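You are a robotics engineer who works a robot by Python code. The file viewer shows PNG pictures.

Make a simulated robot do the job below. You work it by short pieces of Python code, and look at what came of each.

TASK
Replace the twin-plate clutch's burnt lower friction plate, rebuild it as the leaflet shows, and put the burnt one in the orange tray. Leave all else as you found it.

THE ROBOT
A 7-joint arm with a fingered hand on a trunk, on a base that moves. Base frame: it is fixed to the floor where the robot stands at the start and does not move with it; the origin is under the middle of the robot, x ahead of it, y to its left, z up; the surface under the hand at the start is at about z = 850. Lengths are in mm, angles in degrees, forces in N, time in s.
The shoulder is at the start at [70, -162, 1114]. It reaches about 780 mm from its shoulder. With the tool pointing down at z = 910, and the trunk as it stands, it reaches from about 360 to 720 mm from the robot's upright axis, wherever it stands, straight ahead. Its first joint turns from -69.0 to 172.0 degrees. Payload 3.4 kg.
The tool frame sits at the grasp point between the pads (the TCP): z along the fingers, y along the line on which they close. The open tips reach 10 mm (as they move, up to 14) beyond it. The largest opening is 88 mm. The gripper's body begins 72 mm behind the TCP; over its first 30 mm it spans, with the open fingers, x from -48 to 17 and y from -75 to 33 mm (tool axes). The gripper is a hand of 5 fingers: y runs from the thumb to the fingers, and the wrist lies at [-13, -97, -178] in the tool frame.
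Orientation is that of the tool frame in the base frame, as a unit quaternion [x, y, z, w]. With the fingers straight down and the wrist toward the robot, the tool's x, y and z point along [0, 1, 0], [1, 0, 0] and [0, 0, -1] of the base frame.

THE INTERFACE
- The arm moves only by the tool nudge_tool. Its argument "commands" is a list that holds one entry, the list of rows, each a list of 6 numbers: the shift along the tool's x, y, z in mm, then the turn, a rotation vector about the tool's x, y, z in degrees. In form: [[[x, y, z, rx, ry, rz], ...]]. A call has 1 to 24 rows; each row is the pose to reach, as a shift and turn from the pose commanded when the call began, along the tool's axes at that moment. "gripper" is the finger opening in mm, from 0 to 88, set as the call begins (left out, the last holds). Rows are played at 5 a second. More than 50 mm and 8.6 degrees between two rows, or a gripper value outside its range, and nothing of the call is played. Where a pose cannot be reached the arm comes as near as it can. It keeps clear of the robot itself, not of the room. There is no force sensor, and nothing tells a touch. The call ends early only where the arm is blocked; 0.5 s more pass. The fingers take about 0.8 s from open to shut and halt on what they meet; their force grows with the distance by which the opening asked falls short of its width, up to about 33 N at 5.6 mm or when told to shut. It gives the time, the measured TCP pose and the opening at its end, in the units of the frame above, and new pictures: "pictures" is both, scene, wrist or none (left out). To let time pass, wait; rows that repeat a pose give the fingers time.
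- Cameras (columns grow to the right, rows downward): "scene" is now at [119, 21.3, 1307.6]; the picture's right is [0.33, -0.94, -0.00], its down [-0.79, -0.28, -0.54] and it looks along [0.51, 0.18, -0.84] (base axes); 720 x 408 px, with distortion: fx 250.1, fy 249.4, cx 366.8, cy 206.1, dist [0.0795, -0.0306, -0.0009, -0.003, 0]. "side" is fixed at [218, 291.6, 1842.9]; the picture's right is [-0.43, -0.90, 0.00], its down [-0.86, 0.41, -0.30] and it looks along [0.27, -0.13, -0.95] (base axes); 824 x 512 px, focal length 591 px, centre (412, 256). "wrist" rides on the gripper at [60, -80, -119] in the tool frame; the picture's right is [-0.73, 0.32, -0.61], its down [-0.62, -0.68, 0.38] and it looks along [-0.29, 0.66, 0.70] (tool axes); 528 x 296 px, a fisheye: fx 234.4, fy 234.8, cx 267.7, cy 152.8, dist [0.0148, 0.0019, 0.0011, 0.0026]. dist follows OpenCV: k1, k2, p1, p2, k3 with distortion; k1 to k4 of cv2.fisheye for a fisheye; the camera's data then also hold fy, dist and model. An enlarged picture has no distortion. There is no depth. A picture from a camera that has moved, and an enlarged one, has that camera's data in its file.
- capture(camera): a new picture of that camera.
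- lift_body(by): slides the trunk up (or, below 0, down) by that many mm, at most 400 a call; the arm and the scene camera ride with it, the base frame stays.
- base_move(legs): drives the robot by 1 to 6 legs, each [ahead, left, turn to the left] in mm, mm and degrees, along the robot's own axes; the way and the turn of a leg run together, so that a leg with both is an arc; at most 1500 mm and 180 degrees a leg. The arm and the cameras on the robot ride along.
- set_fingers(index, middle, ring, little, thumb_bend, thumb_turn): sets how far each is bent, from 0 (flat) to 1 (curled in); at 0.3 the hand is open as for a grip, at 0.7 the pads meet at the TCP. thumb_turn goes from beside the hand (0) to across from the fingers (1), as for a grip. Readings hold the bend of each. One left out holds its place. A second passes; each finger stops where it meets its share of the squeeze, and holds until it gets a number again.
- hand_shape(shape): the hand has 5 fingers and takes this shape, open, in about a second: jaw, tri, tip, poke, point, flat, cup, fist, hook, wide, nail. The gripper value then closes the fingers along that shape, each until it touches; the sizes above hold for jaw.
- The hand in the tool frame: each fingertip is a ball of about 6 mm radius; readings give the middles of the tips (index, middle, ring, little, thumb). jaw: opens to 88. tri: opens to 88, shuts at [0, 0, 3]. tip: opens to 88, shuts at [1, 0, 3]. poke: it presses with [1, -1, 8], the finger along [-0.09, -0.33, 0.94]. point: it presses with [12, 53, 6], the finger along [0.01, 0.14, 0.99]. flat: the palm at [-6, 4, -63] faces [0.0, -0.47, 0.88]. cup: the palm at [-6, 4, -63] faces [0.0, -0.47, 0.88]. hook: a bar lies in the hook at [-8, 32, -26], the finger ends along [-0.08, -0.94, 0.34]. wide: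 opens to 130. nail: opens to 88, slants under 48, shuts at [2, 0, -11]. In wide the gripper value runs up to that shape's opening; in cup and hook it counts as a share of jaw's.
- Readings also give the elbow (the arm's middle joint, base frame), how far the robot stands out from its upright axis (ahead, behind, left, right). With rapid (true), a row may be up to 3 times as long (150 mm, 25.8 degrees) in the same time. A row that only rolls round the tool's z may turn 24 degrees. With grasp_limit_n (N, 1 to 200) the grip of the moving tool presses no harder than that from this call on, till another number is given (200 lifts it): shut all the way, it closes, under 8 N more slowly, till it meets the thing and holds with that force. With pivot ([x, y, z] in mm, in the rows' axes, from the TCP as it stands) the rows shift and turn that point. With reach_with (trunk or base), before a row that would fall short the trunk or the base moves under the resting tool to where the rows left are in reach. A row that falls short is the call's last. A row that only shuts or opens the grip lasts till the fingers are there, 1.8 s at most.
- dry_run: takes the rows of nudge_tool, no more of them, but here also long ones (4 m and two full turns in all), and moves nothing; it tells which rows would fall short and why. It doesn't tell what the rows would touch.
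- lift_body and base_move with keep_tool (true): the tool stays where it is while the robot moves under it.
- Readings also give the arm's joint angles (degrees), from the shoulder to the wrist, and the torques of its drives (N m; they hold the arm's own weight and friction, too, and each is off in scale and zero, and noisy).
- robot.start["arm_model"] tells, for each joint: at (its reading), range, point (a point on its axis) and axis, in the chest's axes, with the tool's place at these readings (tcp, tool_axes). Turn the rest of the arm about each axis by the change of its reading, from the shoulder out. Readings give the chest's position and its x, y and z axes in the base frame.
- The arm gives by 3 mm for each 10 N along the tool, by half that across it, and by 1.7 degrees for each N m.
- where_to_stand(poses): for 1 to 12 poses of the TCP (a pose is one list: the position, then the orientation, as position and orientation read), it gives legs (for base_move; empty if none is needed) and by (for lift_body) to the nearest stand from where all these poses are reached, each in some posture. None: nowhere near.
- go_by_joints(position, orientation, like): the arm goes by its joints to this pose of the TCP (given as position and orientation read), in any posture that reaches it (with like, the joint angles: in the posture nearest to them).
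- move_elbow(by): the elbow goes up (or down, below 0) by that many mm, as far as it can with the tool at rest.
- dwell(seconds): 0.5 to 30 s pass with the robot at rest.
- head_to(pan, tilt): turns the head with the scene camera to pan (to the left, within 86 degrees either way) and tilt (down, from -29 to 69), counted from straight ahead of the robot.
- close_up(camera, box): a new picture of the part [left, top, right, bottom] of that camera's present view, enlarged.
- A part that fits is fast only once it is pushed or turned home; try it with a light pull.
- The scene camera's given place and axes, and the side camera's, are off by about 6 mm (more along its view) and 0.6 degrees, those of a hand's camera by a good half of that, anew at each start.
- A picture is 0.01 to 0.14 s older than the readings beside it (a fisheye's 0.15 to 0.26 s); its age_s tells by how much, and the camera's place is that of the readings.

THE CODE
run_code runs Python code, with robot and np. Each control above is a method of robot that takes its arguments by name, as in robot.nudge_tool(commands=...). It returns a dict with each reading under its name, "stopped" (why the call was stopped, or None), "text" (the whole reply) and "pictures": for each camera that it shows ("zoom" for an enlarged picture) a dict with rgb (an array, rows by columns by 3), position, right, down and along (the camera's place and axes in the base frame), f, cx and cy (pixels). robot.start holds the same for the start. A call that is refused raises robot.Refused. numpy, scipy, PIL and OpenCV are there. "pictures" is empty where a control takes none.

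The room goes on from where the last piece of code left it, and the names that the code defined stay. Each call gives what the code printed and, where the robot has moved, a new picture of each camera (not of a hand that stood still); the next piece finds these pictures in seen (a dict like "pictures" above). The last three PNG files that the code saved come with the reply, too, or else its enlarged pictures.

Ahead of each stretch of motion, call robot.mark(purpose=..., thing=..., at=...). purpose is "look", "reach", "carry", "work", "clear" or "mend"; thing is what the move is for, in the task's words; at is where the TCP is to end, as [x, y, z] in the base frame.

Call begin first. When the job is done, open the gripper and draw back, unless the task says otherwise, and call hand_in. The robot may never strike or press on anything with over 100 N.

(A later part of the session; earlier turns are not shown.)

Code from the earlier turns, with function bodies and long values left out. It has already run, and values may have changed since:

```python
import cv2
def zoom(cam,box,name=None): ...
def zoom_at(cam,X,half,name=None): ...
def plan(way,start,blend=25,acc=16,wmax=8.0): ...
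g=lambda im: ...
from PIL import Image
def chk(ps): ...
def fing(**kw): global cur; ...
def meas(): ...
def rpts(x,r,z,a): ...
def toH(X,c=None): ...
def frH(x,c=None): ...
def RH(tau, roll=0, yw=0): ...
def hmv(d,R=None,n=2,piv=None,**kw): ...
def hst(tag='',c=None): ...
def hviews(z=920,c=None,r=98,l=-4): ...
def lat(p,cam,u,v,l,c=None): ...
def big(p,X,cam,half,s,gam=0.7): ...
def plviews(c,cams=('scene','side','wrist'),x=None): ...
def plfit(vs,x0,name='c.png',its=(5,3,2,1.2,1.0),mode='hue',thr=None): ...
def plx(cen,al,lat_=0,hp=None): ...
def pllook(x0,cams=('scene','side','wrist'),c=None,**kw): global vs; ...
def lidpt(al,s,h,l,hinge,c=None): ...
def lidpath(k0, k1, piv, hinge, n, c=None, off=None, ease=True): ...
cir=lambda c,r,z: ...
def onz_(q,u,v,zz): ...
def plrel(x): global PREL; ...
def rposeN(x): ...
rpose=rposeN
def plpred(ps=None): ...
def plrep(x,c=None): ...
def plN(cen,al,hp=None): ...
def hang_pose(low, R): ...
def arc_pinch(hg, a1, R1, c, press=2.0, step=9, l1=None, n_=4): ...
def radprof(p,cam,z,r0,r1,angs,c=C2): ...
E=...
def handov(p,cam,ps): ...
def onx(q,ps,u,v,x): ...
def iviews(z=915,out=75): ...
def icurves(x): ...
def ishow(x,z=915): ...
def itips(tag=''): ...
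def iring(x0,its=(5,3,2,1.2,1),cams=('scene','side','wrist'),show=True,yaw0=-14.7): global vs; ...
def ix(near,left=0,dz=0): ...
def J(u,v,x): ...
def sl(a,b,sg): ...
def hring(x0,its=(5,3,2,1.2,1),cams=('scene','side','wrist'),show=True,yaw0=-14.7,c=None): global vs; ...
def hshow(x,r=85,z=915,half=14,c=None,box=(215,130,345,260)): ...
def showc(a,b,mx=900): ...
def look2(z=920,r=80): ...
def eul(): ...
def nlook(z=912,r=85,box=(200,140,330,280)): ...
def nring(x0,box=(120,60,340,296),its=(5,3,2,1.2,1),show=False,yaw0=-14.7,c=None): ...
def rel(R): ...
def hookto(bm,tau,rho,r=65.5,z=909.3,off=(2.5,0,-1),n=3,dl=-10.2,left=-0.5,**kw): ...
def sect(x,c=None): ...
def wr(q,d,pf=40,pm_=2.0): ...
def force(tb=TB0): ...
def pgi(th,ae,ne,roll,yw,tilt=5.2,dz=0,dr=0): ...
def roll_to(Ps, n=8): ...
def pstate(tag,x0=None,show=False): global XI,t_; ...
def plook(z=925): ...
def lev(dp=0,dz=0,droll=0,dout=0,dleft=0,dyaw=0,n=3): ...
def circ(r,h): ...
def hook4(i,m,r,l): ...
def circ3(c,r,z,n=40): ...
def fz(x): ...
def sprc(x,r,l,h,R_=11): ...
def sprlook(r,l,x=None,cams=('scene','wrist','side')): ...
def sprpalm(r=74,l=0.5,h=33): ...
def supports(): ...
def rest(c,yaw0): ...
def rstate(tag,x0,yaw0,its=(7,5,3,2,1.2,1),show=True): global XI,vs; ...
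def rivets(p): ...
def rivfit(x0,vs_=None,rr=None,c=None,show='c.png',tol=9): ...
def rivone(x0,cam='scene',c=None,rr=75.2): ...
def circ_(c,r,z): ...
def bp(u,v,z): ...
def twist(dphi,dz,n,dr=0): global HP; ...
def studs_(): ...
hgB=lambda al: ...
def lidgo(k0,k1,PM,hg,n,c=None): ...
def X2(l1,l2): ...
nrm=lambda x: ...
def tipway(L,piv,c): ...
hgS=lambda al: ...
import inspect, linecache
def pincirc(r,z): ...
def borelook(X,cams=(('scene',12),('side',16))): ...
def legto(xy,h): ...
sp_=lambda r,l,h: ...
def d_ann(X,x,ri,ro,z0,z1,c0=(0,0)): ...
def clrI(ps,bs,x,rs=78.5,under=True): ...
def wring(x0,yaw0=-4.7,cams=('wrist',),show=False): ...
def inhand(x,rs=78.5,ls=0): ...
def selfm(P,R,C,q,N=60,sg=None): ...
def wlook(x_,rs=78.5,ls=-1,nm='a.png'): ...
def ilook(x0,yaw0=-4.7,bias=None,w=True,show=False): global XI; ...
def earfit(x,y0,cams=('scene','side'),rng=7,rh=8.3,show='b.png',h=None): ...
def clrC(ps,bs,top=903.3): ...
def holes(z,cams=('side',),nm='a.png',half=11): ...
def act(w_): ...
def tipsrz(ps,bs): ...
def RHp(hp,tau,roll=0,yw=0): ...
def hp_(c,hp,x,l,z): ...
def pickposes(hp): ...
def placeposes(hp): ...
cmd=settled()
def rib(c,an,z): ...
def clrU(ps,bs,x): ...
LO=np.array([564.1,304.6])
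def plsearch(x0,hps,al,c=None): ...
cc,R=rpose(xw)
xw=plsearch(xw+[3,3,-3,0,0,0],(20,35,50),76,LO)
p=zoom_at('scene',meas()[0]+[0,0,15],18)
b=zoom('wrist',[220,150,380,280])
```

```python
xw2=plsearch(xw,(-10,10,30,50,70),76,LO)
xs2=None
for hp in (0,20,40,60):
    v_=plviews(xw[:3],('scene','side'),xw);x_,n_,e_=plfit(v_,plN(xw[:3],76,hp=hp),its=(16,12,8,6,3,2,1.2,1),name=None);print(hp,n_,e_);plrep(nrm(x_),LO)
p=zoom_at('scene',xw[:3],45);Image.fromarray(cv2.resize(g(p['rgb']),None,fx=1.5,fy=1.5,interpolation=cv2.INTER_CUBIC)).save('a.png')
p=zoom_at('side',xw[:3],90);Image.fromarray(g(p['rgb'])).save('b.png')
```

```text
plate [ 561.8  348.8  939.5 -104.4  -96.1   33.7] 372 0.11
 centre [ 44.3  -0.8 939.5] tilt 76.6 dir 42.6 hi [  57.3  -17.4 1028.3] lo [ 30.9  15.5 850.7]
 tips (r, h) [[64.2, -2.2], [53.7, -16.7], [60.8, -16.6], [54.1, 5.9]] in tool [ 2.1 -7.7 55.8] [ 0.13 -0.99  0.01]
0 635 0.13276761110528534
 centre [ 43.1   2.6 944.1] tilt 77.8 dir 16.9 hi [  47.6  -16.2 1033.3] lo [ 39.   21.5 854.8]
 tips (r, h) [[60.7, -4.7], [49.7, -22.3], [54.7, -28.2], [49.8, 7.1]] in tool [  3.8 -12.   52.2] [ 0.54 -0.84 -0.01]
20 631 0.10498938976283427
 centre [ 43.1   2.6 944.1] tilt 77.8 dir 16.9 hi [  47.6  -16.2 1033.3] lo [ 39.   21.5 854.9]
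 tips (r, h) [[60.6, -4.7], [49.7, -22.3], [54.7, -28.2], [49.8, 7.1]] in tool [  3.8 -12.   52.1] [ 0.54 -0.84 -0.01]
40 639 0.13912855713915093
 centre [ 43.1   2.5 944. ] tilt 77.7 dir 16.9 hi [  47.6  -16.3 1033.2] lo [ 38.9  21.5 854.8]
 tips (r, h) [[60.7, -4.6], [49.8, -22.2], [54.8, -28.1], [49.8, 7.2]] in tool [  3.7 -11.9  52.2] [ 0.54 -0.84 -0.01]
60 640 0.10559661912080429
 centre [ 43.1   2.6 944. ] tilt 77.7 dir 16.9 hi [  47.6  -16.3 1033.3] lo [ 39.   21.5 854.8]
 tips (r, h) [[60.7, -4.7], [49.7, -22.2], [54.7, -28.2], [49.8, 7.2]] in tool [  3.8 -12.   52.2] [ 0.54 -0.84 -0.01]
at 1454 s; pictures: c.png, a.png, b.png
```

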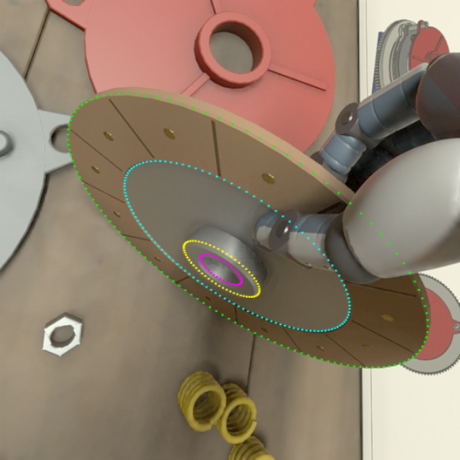

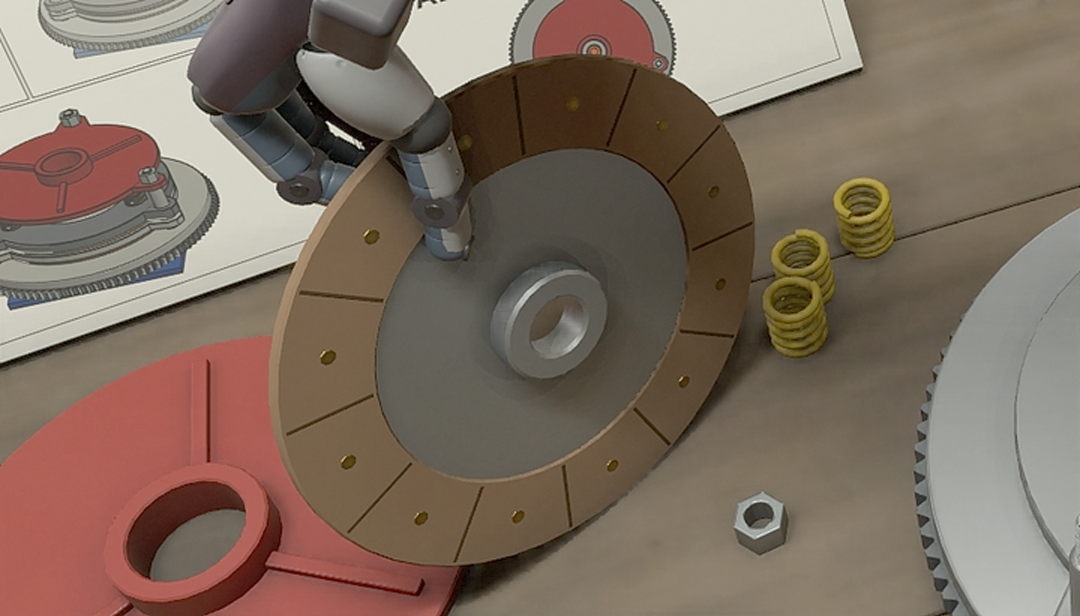

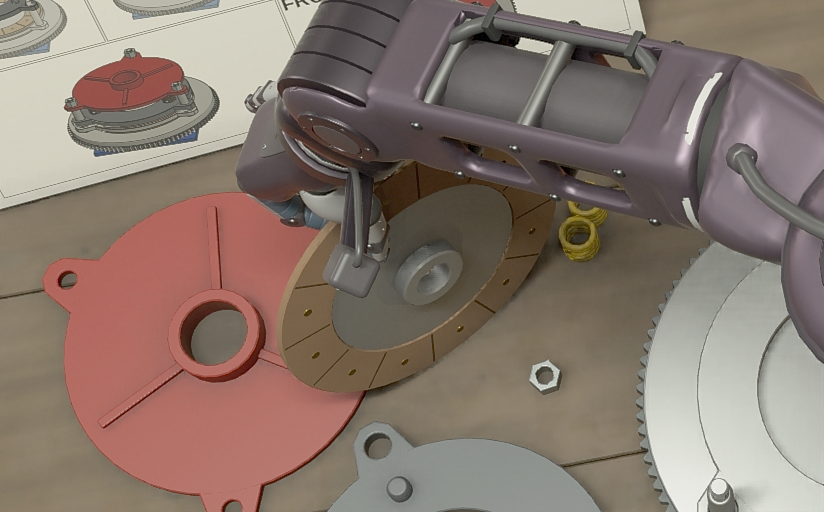

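```python
fing(thumb_bend=0.5,thumb_turn=1.0)
cur=robot.dwell(seconds=0.6);t_=hst('eased',LO)
def plss(x0,hps,al,c=None,cams=('scene','side')):
    best=None;v_=plviews(np.array(x0)[:3],cams,np.array(x0))
    for hp in hps:
        x_,n_,e_=plfit(v_,plN(np.array(x0)[:3],al,hp=hp),its=(16,12,8,6,3,2,1.2,1),name=None)
        if best is None or n_>best[1]: best=(x_,n_)
    print(best[1]);plrep(nrm(best[0]),c);return nrm(best[0])
xw=plsearch(xw,(-10,10,30,50,70),76,LO);xs=plss(xw,(0,25,50),76,LO)
p=zoom_at('scene',xw[:3],45);Image.fromarray(cv2.resize(g(p['rgb']),None,fx=1.5,fy=1.5,interpolation=cv2.INTER_CUBIC)).save('a.png')
```

```text
1454.8 bend [0.82, 0.69, 0.66, 0.0, 0.49, 1.0] tips [[4.5, -14.4, -14.0], [-8.2, 7.1, 2.6], [-22.9, 11.3, -0.9], [-2.0, -33.1, 1.9]] None
eased t 1455.4 err [-1.3  1.7  0.6] bend [0.74, 0.69, 0.66, 0.0, 0.55, 0.96] tq [13.77, 0.14, 5.18, -1.3, 0.2, 0.2]
   tips [[63.3, -14.5, 992.8], [56.6, -27.4, 986.2], [49.9, -41.4, 988.6], [47.1, 3.9, 993.5]] tool [[5.8, 1.5, -2.8], [-8.2, 7.1, 2.6], [-22.9, 11.3, -0.9], [7.8, -22.4, 2.5]]
plate [ 535.9  363.1  933.4 -724.7 -374.5  352.5] 369 0.11
 centre [ 60.3  24.1 933.4] tilt 66.6 dir 27.3 hi [  75.    -9.  1017.2] lo [ 46.   57.4 849.6]
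 tips (r, h) [[70.2, -9.9], [70.8, -21.0], [81.1, -29.4], [63.7, 11.8]] in tool [ 31.5 -12.   61.8] [ 0.35 -0.92 -0.18]
666
 centre [ 59.6  26.8 938.8] tilt 70.2 dir 27.4 hi [  72.1   -1.5 1024.7] lo [ 47.5  55.2 852.8]
 tips (r, h) [[65.4, -18.6], [65.7, -29.5], [75.8, -38.3], [60.5, 3.6]] in tool [ 33.  -15.6  57.2] [ 0.36 -0.92 -0.12]
at 1456 s; pictures: scene, wrist, side, c.png, a.png
```

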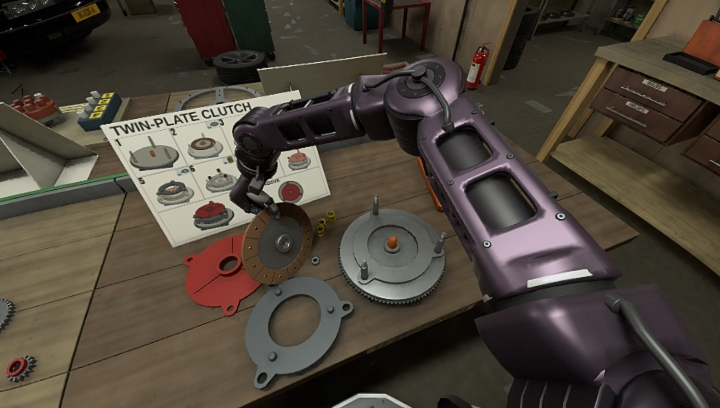

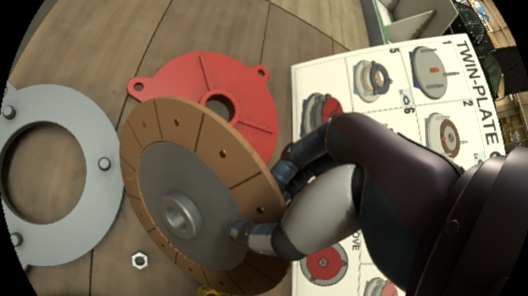

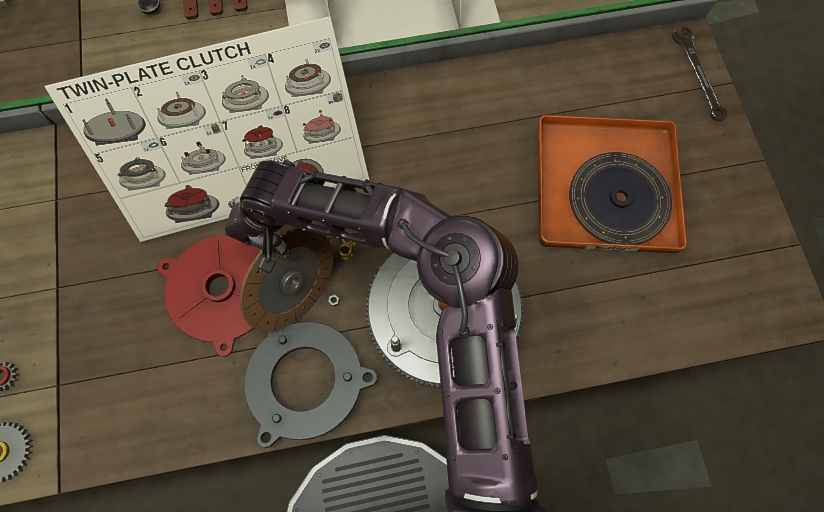

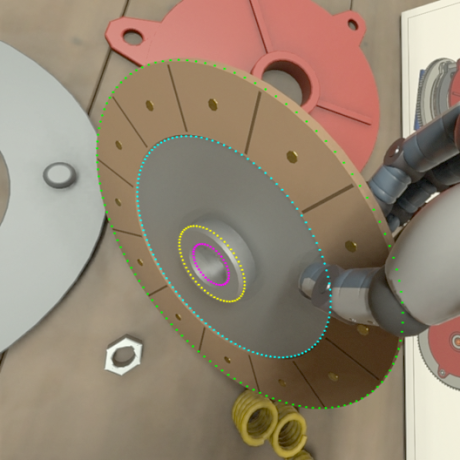

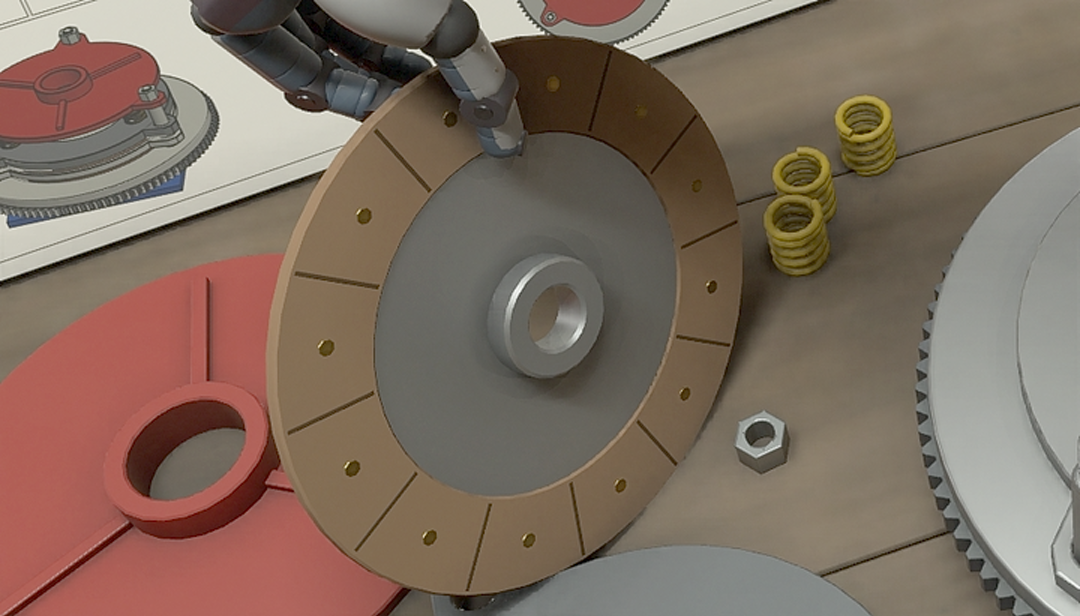

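```python
fing(index=0.785,middle=0.77,ring=0.74,thumb_turn=1.0)
fing(thumb_bend=0.95,thumb_turn=1.0)
cur=robot.dwell(seconds=1.0);t_=hst('pinch',LO)
xw=plsearch(xw,(-10,10,30,50),68,LO);xs=plss(xw,(0,25,50),68,LO)
p=zoom_at('scene',xw[:3],45);Image.fromarray(cv2.resize(g(p['rgb']),None,fx=1.5,fy=1.5,interpolation=cv2.INTER_CUBIC)).save('a.png')
```

```text
1457.2 bend [0.81, 0.77, 0.74, 0.0, 0.51, 0.98] tips [[5.4, -15.9, -13.2], [-7.2, -5.5, -8.4], [-22.0, -1.1, -5.7], [3.6, -33.6, 3.2]] None
1458.9 bend [0.79, 0.77, 0.74, 0.0, 0.69, 1.0] tips [[4.6, -8.9, -8.7], [-8.3, -4.8, -7.7], [-20.7, -2.2, -4.8], [-6.9, -20.9, 4.6]] None
pinch t 1459.9 err [-1.3  1.4  0.7] bend [0.79, 0.77, 0.74, 0.0, 0.69, 1.0] tq [15.04, -0.31, 5.66, -1.98, 0.12, 0.5]
   tips [[56.2, -9.6, 1001.1], [50.0, -21.5, 999.2], [42.2, -32.3, 996.7], [37.5, -7.6, 991.2]] tool [[4.6, -8.9, -8.7], [-8.3, -4.8, -7.7], [-21.5, -2.4, -5.8], [-6.9, -20.9, 4.6]]
plate [  530.5   352.2   936.6 -2674.8 -5536.2  2000.8] 367 0.12
 centre [ 49.8  30.2 936.6] tilt 72.0 dir 64.2 hi [  74.2   16.  1023.4] lo [ 25.2  44.1 849.7]
 tips (r, h) [[76.1, -4.1], [81.1, -5.2], [87.0, -4.6], [66.9, 9.2]] in tool [ 28.9 -24.4  61.8] [-0.23 -0.97 -0.07]
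772
 centre [ 50.8  28.8 940.7] tilt 72.0 dir 64.5 hi [  75.4   15.1 1027.6] lo [ 26.4  42.9 853.9]
 tips (r, h) [[71.7, -3.9], [77.0, -4.9], [83.2, -4.2], [62.9, 9.5]] in tool [ 28.5 -23.7  57.3] [-0.24 -0.97 -0.07]
at 1460 s; pictures: scene, wrist, side, c.png, a.png
```

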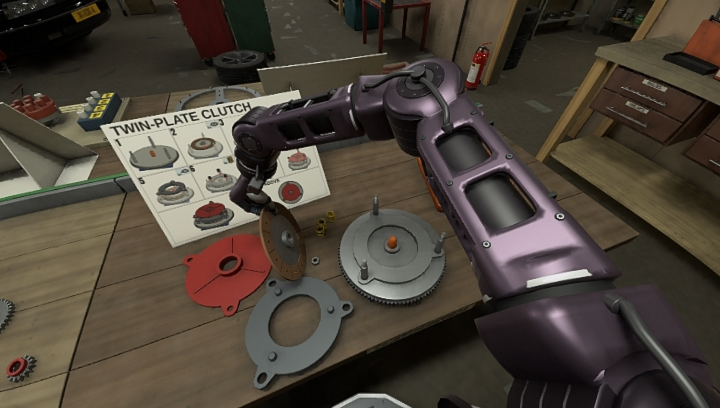

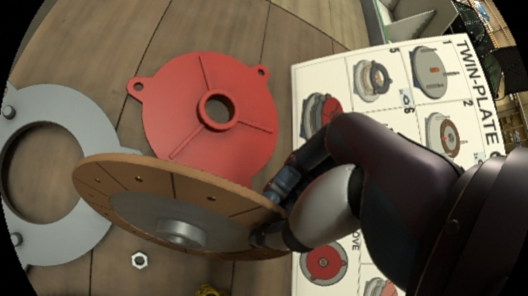

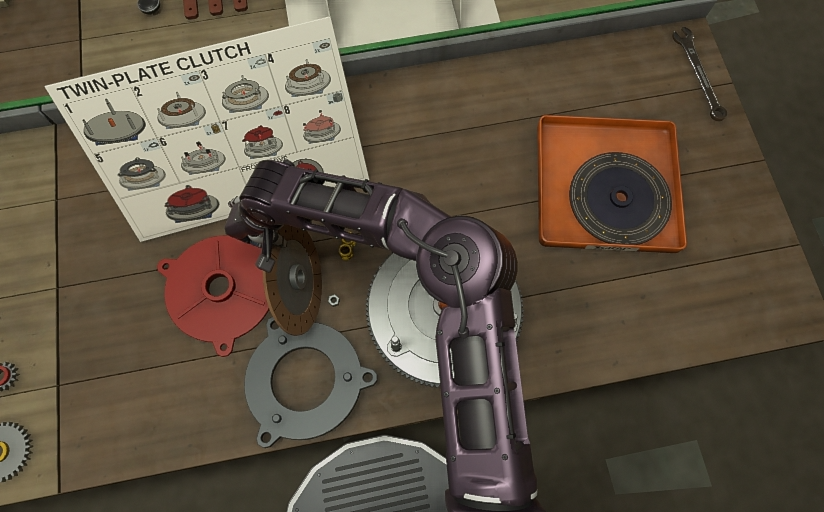

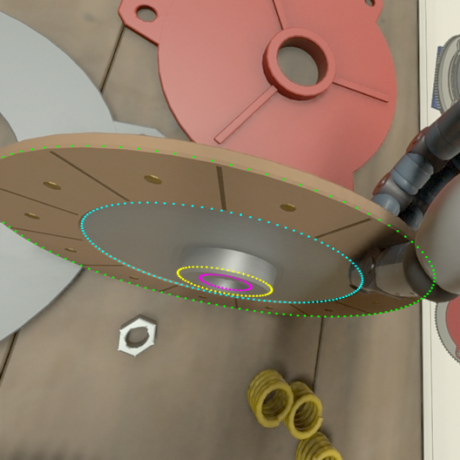

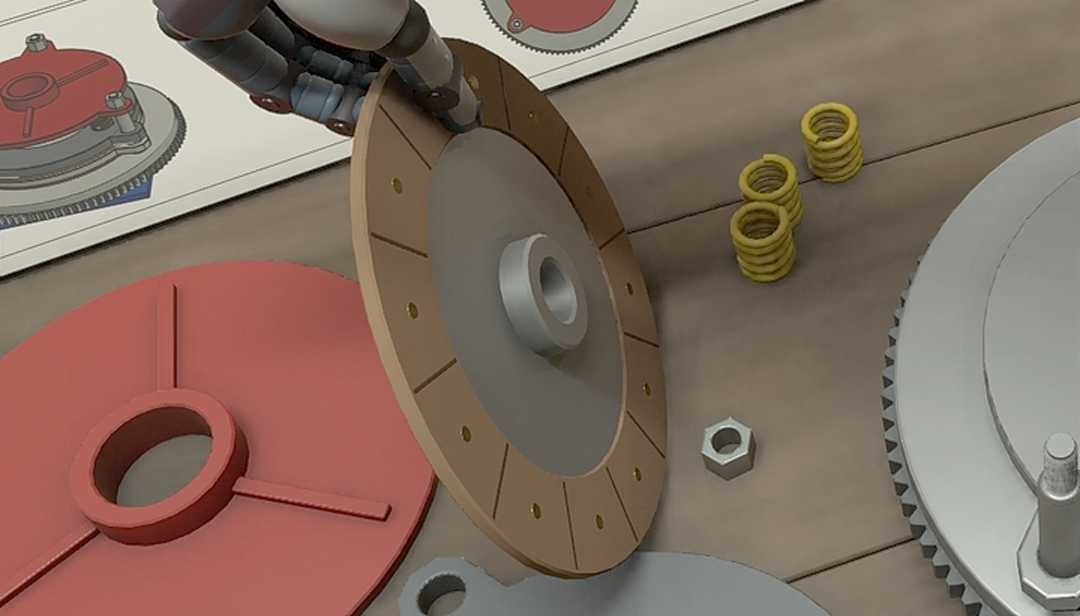

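```python
print(cur['text'])
pm,Rm=meas()
p=zoom_at('scene',pm+Rm@[0,-20,-20],12);Image.fromarray(cv2.resize(g(p['rgb']),None,fx=1.6,fy=1.6,interpolation=cv2.INTER_CUBIC)).save('a.png')
b=zoom('wrist',[230,170,340,270]);Image.fromarray(cv2.resize(g(b['rgb']),None,fx=1.6,fy=1.6,interpolation=cv2.INTER_CUBIC)).save('b.png')
p=zoom_at('side',pm+Rm@[0,-20,-10],35);Image.fromarray(g(p['rgb'])).save('c.png')
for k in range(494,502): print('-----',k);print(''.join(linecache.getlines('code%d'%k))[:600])
```

```text
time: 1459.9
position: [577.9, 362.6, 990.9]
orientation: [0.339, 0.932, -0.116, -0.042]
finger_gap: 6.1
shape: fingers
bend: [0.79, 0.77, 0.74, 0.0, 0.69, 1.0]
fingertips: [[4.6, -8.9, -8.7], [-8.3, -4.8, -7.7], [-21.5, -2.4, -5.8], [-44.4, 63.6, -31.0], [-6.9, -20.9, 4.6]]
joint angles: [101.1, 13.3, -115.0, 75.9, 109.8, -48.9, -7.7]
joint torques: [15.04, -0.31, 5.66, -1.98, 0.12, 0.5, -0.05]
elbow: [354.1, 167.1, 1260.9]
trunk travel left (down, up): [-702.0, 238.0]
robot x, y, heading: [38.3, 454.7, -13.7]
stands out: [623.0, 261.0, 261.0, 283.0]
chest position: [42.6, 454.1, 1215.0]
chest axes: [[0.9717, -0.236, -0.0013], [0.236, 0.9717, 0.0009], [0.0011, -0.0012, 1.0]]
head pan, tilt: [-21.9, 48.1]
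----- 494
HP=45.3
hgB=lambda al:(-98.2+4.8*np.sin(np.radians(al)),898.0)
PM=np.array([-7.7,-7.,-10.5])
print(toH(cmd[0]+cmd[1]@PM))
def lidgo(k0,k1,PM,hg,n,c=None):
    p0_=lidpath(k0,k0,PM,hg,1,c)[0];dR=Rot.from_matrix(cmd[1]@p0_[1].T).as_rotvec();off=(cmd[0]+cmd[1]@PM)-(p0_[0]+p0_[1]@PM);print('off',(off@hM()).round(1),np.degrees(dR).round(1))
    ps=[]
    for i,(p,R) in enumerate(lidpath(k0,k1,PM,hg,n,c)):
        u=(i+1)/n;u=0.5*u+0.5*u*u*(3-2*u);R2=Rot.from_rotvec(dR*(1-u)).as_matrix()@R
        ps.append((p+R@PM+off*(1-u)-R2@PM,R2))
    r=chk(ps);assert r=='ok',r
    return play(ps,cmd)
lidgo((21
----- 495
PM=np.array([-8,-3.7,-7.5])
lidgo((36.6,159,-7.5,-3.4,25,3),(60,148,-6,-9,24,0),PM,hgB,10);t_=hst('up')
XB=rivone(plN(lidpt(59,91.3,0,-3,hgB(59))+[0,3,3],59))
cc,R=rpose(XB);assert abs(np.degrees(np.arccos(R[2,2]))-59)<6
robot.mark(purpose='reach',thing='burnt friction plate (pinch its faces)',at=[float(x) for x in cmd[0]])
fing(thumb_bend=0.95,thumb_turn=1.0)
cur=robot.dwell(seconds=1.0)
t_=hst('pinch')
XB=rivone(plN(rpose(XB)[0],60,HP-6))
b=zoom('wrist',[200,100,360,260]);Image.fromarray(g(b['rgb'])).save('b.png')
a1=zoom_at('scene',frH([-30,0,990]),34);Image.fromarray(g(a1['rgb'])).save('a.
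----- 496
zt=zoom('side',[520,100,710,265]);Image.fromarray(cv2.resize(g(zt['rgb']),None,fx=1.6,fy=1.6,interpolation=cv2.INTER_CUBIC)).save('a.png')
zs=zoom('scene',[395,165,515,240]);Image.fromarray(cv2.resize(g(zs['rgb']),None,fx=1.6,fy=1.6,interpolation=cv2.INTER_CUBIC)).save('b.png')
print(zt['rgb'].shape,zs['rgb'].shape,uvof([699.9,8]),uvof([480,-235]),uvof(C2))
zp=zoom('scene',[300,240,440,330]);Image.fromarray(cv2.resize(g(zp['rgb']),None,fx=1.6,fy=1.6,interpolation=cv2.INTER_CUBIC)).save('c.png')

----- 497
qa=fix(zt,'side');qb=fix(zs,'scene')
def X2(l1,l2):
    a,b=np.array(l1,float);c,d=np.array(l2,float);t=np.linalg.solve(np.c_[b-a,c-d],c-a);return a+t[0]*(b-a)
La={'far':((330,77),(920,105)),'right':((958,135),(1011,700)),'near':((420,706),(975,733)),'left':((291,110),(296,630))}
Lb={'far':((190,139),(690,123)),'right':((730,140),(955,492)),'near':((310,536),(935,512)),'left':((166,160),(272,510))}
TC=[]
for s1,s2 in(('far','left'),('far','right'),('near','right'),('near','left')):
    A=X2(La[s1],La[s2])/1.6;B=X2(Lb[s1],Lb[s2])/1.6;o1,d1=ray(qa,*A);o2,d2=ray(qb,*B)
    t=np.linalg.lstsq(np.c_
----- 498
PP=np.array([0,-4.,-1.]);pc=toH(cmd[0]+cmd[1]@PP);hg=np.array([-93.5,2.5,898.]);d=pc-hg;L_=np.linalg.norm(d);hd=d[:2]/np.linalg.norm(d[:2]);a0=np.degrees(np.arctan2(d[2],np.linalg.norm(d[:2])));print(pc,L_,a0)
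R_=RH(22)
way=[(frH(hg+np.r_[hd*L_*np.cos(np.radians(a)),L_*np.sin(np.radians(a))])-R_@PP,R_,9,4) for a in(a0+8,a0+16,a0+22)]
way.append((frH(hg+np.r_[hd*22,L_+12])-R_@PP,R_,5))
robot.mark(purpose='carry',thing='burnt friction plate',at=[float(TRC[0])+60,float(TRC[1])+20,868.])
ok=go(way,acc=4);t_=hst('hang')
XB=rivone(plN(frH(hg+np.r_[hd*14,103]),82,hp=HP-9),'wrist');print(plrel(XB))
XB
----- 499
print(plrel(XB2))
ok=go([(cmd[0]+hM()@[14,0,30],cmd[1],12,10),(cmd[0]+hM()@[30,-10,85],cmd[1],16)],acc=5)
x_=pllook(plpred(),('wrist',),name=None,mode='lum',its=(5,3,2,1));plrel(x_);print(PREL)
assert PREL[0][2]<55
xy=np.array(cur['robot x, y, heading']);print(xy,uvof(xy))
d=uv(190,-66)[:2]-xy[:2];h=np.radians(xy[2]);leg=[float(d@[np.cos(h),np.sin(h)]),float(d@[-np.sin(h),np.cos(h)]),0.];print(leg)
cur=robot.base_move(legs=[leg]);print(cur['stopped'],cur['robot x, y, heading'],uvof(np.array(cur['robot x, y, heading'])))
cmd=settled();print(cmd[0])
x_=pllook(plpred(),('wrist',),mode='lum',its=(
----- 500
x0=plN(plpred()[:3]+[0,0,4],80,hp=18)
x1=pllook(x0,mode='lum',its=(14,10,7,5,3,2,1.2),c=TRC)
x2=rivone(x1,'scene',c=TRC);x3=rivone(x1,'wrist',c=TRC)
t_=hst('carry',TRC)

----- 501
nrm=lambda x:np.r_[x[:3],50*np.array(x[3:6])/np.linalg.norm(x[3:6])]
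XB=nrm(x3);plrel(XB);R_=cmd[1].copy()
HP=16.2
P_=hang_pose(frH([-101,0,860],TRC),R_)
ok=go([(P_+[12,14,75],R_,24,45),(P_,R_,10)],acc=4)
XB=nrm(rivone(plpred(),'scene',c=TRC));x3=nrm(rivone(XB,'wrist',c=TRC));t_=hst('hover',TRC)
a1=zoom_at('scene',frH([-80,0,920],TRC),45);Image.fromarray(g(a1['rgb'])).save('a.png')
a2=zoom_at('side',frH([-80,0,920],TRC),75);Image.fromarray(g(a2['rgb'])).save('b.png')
at 1460 s; pictures: a.png, b.png, c.png
```

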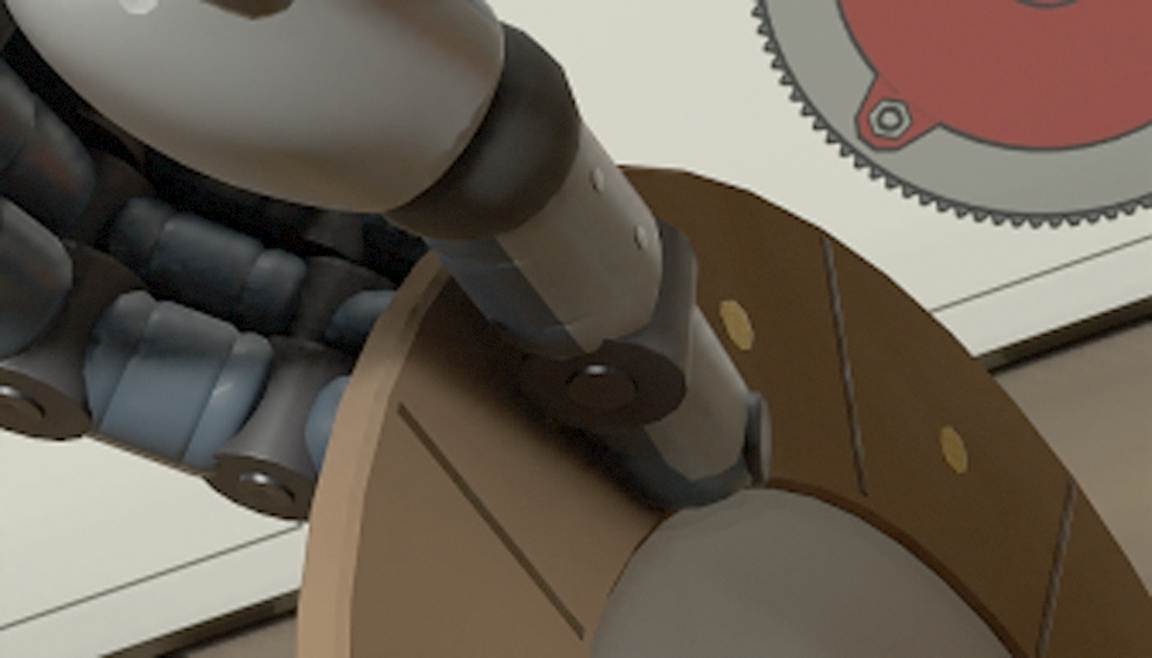

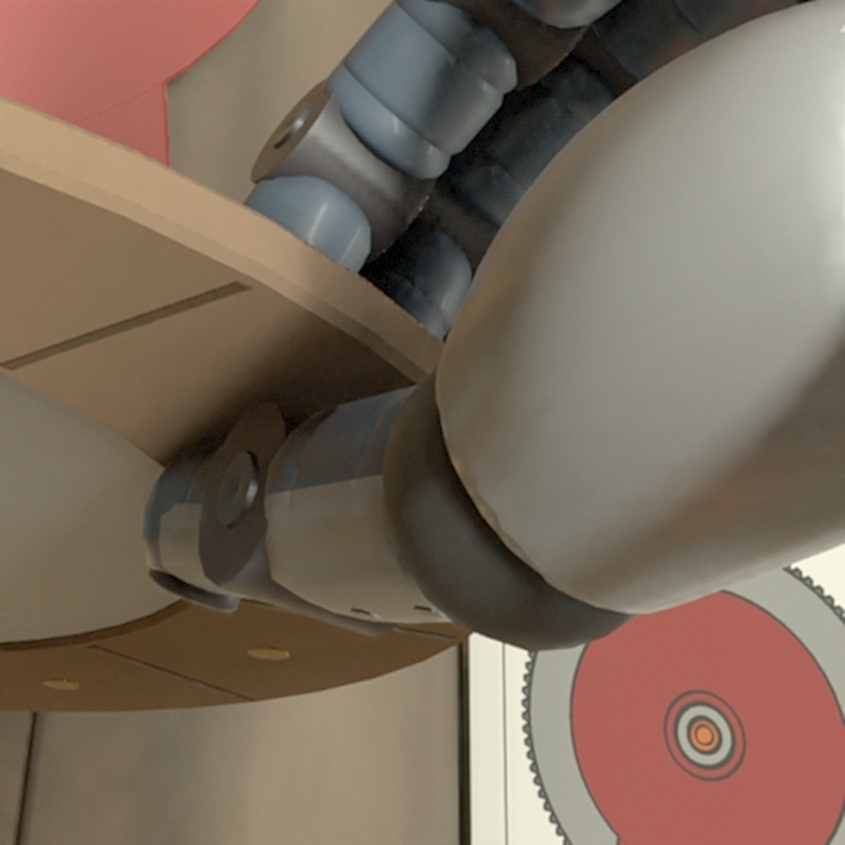

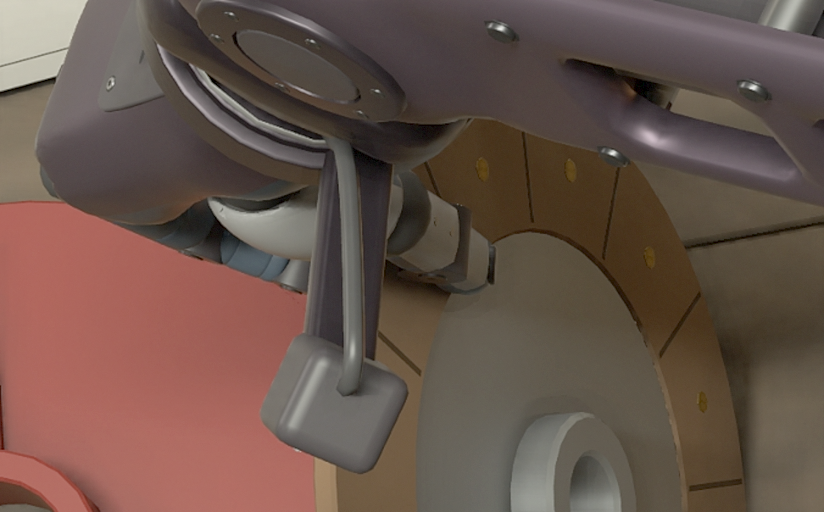

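```python
import inspect
hst('now',LO)
xw=pllook(xw,c=LO)
```

```text
now t 1459.9 err [-1.3  1.4  0.7] bend [0.79, 0.77, 0.74, 0.0, 0.69, 1.0] tq [15.04, -0.31, 5.66, -1.98, 0.12, 0.5]
   tips [[56.2, -9.6, 1001.1], [50.0, -21.5, 999.2], [42.2, -32.3, 996.7], [37.5, -7.6, 991.2]] tool [[4.6, -8.9, -8.7], [-8.3, -4.8, -7.7], [-21.5, -2.4, -5.8], [-6.9, -20.9, 4.6]]
plate [    531.3     353.2     941.7 -158248.2 -333102.1  120606.4] 1041 0.17
 centre [ 50.7  29.3 941.7] tilt 71.9 dir 64.6 hi [  75.5   15.4 1028.4] lo [ 26.2  43.6 854.9]
 tips (r, h) [[71.2, -4.2], [76.6, -5.2], [82.9, -4.5], [62.5, 9.1]] in tool [ 28.8 -24.4  56.5] [-0.24 -0.97 -0.08]
at 1460 s; pictures: none, as the robot has not moved
```

```python
xw[3:]*=50/np.linalg.norm(xw[3:])
a=zoom_at('scene',[545,355,960],60);b=zoom_at('side',[545,355,960],75);c_=robot.capture(camera='wrist')['pictures']['wrist']
from PIL import Image
Image.fromarray(a['rgb']).save('a.png');Image.fromarray(b['rgb']).save('b.png');Image.fromarray(c_['rgb']).resize((1056,592)).save('c.png')
```

```text
at 1460 s; pictures: a.png, b.png, c.png
```

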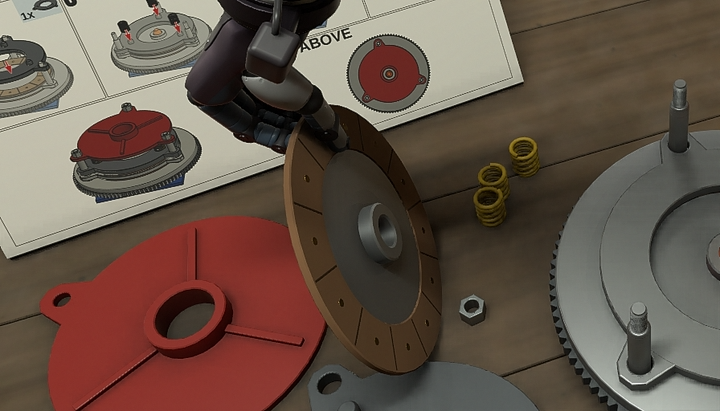

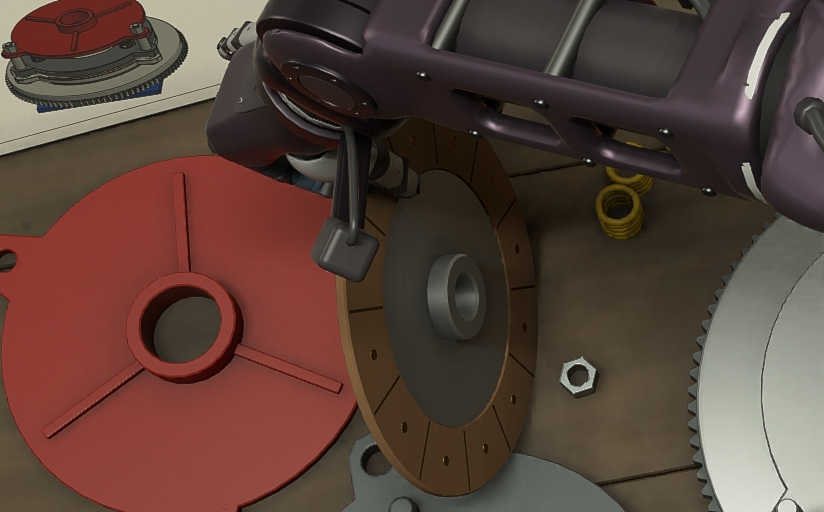

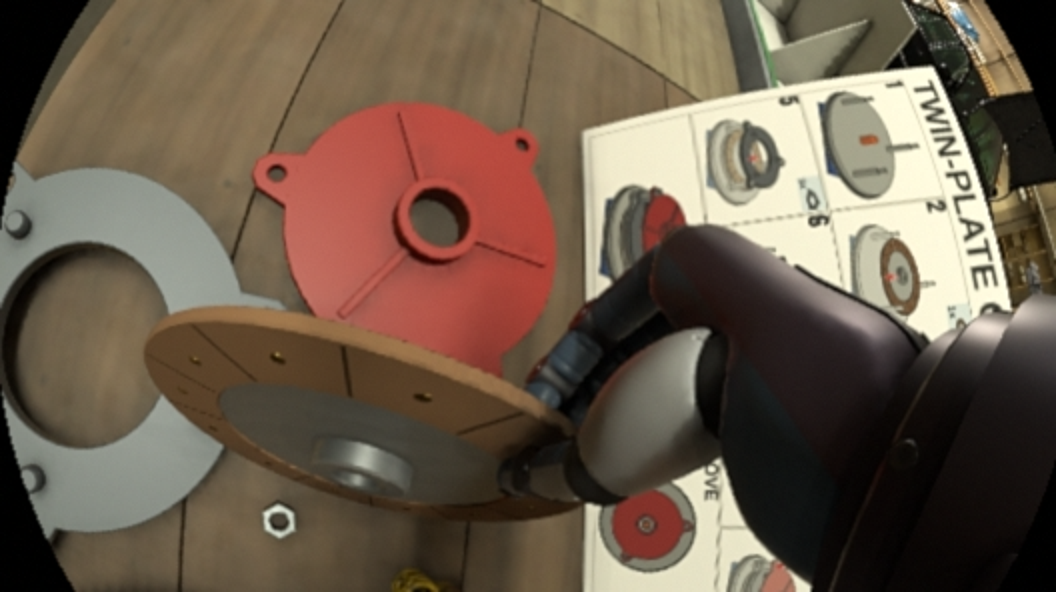

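```python
print(robot.start['arm_model'] and [j['range'] for j in robot.start['arm_model']['joints']] if 'joints' in robot.start['arm_model'] else robot.start['arm_model'])
piv=np.array([-8.,-10,-4]);P=cmd[0]+cmd[1]@piv;R1=RH(3,0,-44)
print(chk(plan([(P-R1@piv,R1,6)],cmd,wmax=2.5)))
```

```text
{'at': [156.41, 68.18, -121.22, 128.51, 96.07, -80.74, 56.91], 'range': [[-66.0, 170.0], [-23.0, 147.0], [-147.0, 147.0], [2.0, 144.0], [-164.0, 164.0], [-81.0, 81.0], [-172.0, 172.0]], 'point': [[69.9, -92.9, 0.2], [69.9, -159.4, 0.3], [83.6, -245.4, 32.1], [138.4, -436.9, 121.0], [199.9, -382.9, 154.0], [293.5, -236.0, 188.3], [326.6, -236.2, 144.4]], 'axis': [[0.0, -1.0, 0.002], [0.9165, -0.0008, -0.4], [0.1487, -0.9277, 0.3425], [-0.5913, 0.1942, 0.7827], [0.5276, 0.8272, 0.1934], [0.669, -0.5449, 0.5055], [0.6016, -0.0024, -0.7988]], 'slides': [False, False, False, False, False, False, False], 'tcp': [390.4, -223.9, 10.4], 'tool_axes': [[0.0005, 1.0, -0.0026], [1.0, -0.0005, -0.0002], [-0.0002, -0.0026, -1.0]]}
ok
at 1460 s; pictures: scene, wrist, side
```

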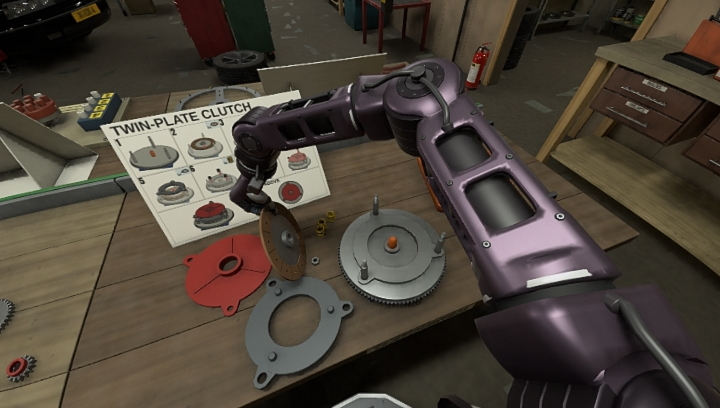

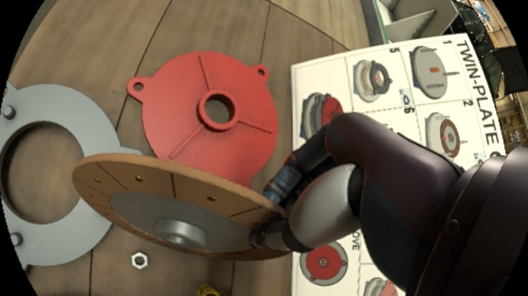

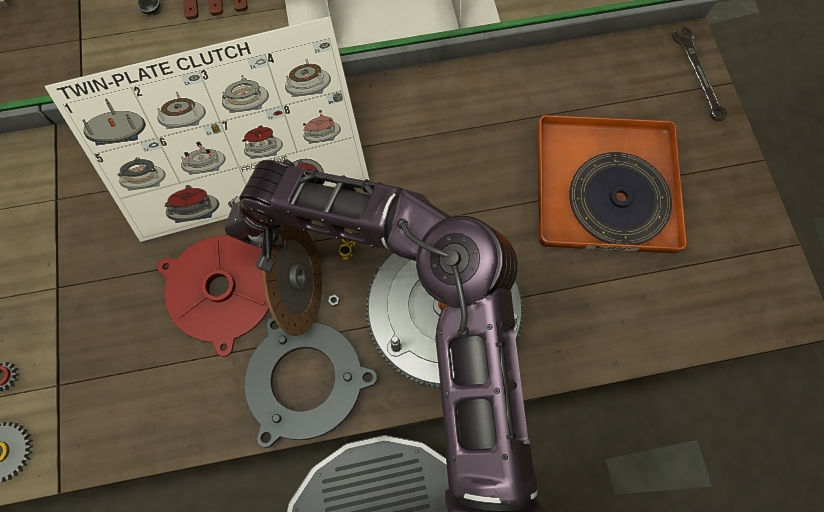

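```python
robot.mark(purpose='mend',thing='upper friction plate',at=[578,363,991])
hmv([0,0,-1.5],RH(4,0,-44),n=5,piv=piv)
hst('pitched',LO);xw=pllook(xw,c=LO);xw[3:]*=50/np.linalg.norm(xw[3:])
```

```text
pitched t 1461.3 err [-0.3  1.2  3.4] bend [0.79, 0.77, 0.74, 0.0, 0.69, 1.0] tq [13.04, -0.07, 4.84, -1.04, 0.13, 0.33]
   tips [[56.7, -9.3, 1002.7], [50.6, -21.4, 1001.4], [43.0, -32.6, 998.6], [38.3, -8.9, 990.7]] tool [[4.6, -8.9, -8.7], [-8.3, -4.8, -7.7], [-21.6, -2.2, -5.2], [-8.0, -21.5, 4.2]]
plate [531.9 352.7 940.9 -13.5 -30.1  10.5] 1008 0.16
 centre [ 50.3  28.7 940.9] tilt 72.4 dir 65.8 hi [  74.5   15.4 1027.9] lo [ 25.9  41.7 853.9]
 tips (r, h) [[72.7, -3.9], [78.4, -4.5], [84.4, -4.0], [63.0, 8.2]] in tool [ 27.3 -35.5  55.2] [-0.26 -0.94 -0.23]
at 1461 s; pictures: scene, wrist, side
```

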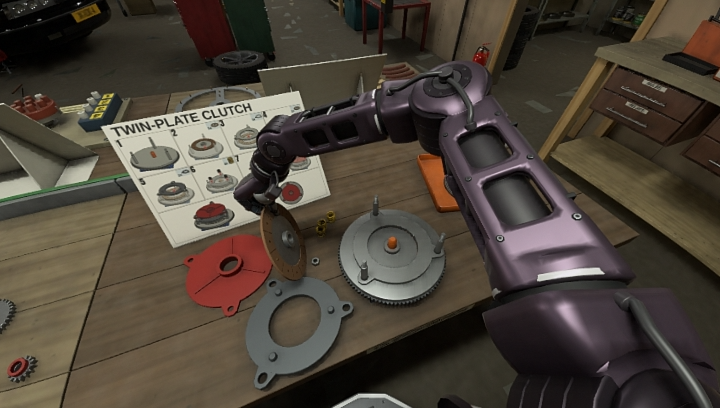

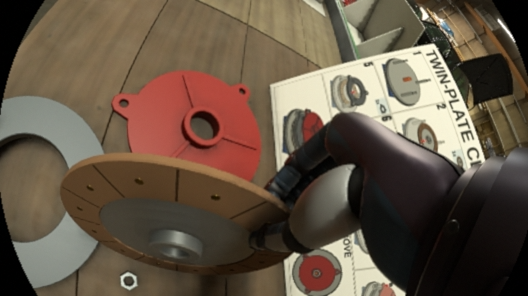

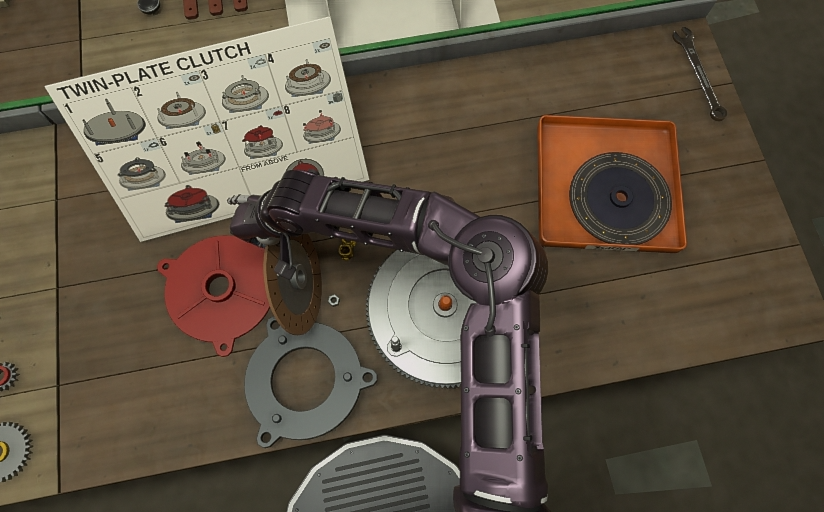

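```python
a=zoom('wrist',[225,150,365,270]);Image.fromarray(a['rgb']).save('a.png')
b=zoom_at('scene',[575,360,1005],28);Image.fromarray(b['rgb']).save('b.png')
print(cur['fingertips'],cur['opening'] if 'opening' in cur else list(cur.keys()))
```

```text
[[4.6, -8.9, -8.7], [-8.3, -4.8, -7.7], [-21.6, -2.2, -5.2], [-44.4, 63.6, -31.0], [-8.0, -21.5, 4.2]] ['stopped', 'text', 'time', 'position', 'orientation', 'finger_gap', 'shape', 'bend', 'fingertips', 'joint angles', 'joint torques', 'elbow', "joints allow a turn about the tool's z of", 'trunk travel left (down, up)', 'robot x, y, heading', 'stands out', 'chest position', 'chest axes', 'head pan, tilt', 'pictures']
at 1461 s; pictures: a.png, b.png
```

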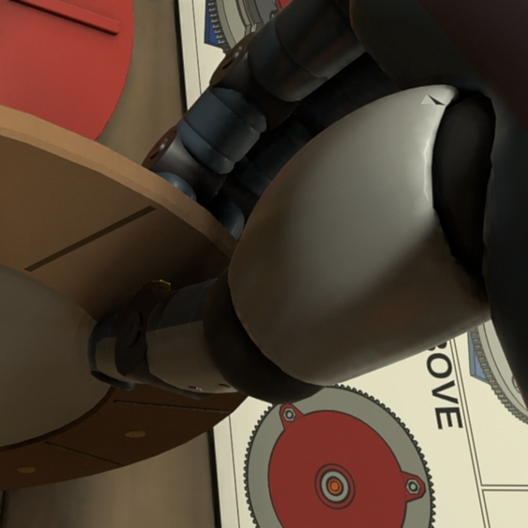

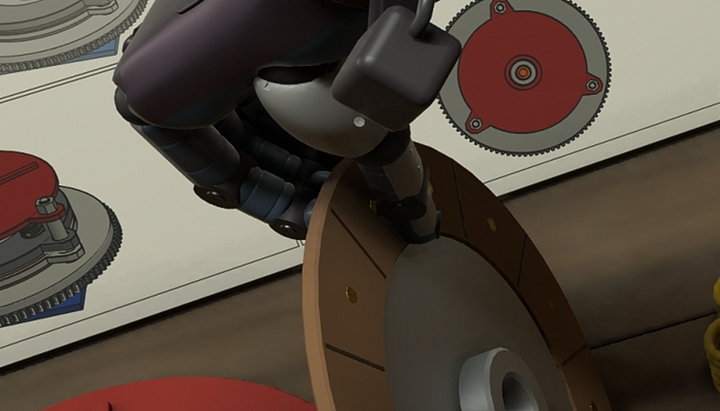

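```python
fing(thumb_bend=.95,thumb_turn=1.0)
hst('pinch',LO);xw=pllook(xw,c=LO);xw[3:]*=50/np.linalg.norm(xw[3:])
```

```text
1462.3 bend [0.78, 0.77, 0.75, 0.0, 0.69, 1.0] tips [[3.7, -7.6, -7.8], [-8.0, -4.9, -7.5], [-21.4, -4.0, -6.7], [-2.1, -21.1, 3.6]] None
pinch t 1462.3 err [-0.8  1.2  4.1] bend [0.78, 0.77, 0.75, 0.0, 0.69, 1.0] tq [12.37, -1.55, 4.78, -0.85, 0.56, 0.31]
   tips [[56.5, -10.8, 1002.4], [50.3, -21.1, 1002.0], [41.6, -31.3, 1001.2], [42.1, -5.1, 992.1]] tool [[3.7, -7.6, -7.8], [-8.0, -4.9, -7.5], [-21.4, -4.0, -6.7], [-2.1, -21.1, 3.6]]
plate [ 531.7  353.6  939.6 -363.9 -751.8  284.2] 507 0.21
 centre [ 51.1  28.9 939.6] tilt 71.2 dir 64.2 hi [  76.6   14.2 1026.1] lo [ 25.5  43.3 853.2]
 tips (r, h) [[74.4, -2.9], [79.9, -2.8], [86.6, -0.8], [62.6, 8.3]] in tool [ 28.9 -34.   57.1] [-0.23 -0.94 -0.25]
at 1462 s; pictures: scene, wrist, side
```

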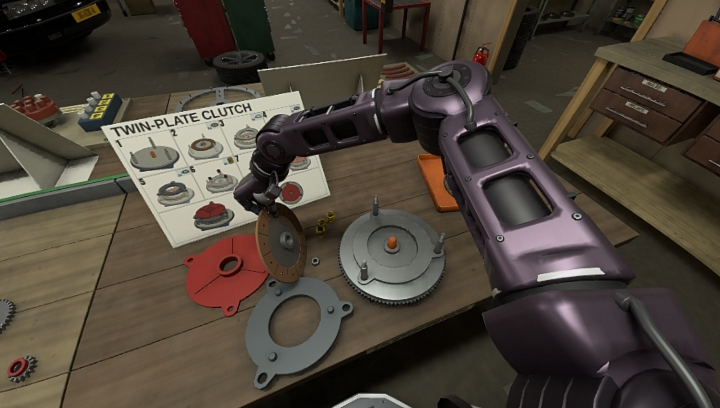

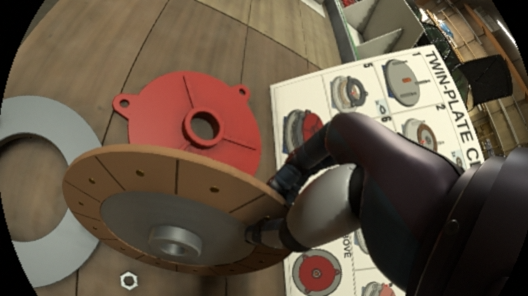

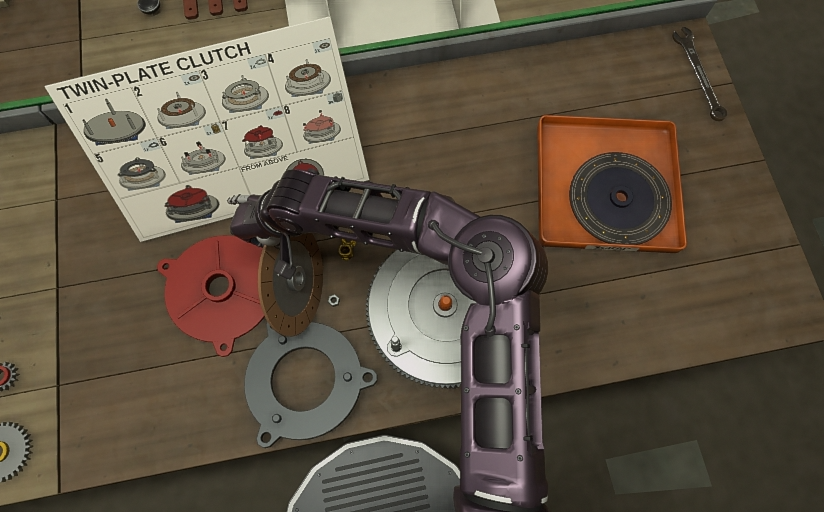

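```python
xw=pllook(xw,c=LO,its=12);xw[3:]*=50/np.linalg.norm(xw[3:])
xw=pllook(xw,c=LO);xw[3:]*=50/np.linalg.norm(xw[3:])
pm,Rm=meas();E=(rpts(xw,91.5,4.8,np.linspace(0,2*np.pi,360))-pm)@Rm
for x in(-20,-10,0,10,20,30):
    m=E[:,2]<30;i=np.abs(E[m,0]-x).argmin();print(E[m][i].round(1))
a=zoom('wrist',[225,150,365,270]);Image.fromarray(a['rgb']).save('a.png')
b=zoom_at('scene',[575,360,1005],28);Image.fromarray(b['rgb']).save('b.png')
```

```text
Traceback (most recent call last):
  File "code621", line 1, in <module>
    xw=pllook(xw,c=LO,its=12);xw[3:]*=50/np.linalg.norm(xw[3:])
  File "code308", line 54, in pllook
    vs=plviews(np.array(x0)[:3],cams,np.array(x0));x,n_,e_=plfit(vs,x0,**kw);print('plate',x.round(1),n_,round(e_,2));plrep(x,c);return x
                                                           ~~~~~^^^^^^^^^^^^
  File "code308", line 16, in plfit
    for rng in its:
               ^^^
TypeError: 'int' object is not iterable
at 1462 s; pictures: 6346_zoom.png, 6348_zoom.png, 6350_zoom.png
```

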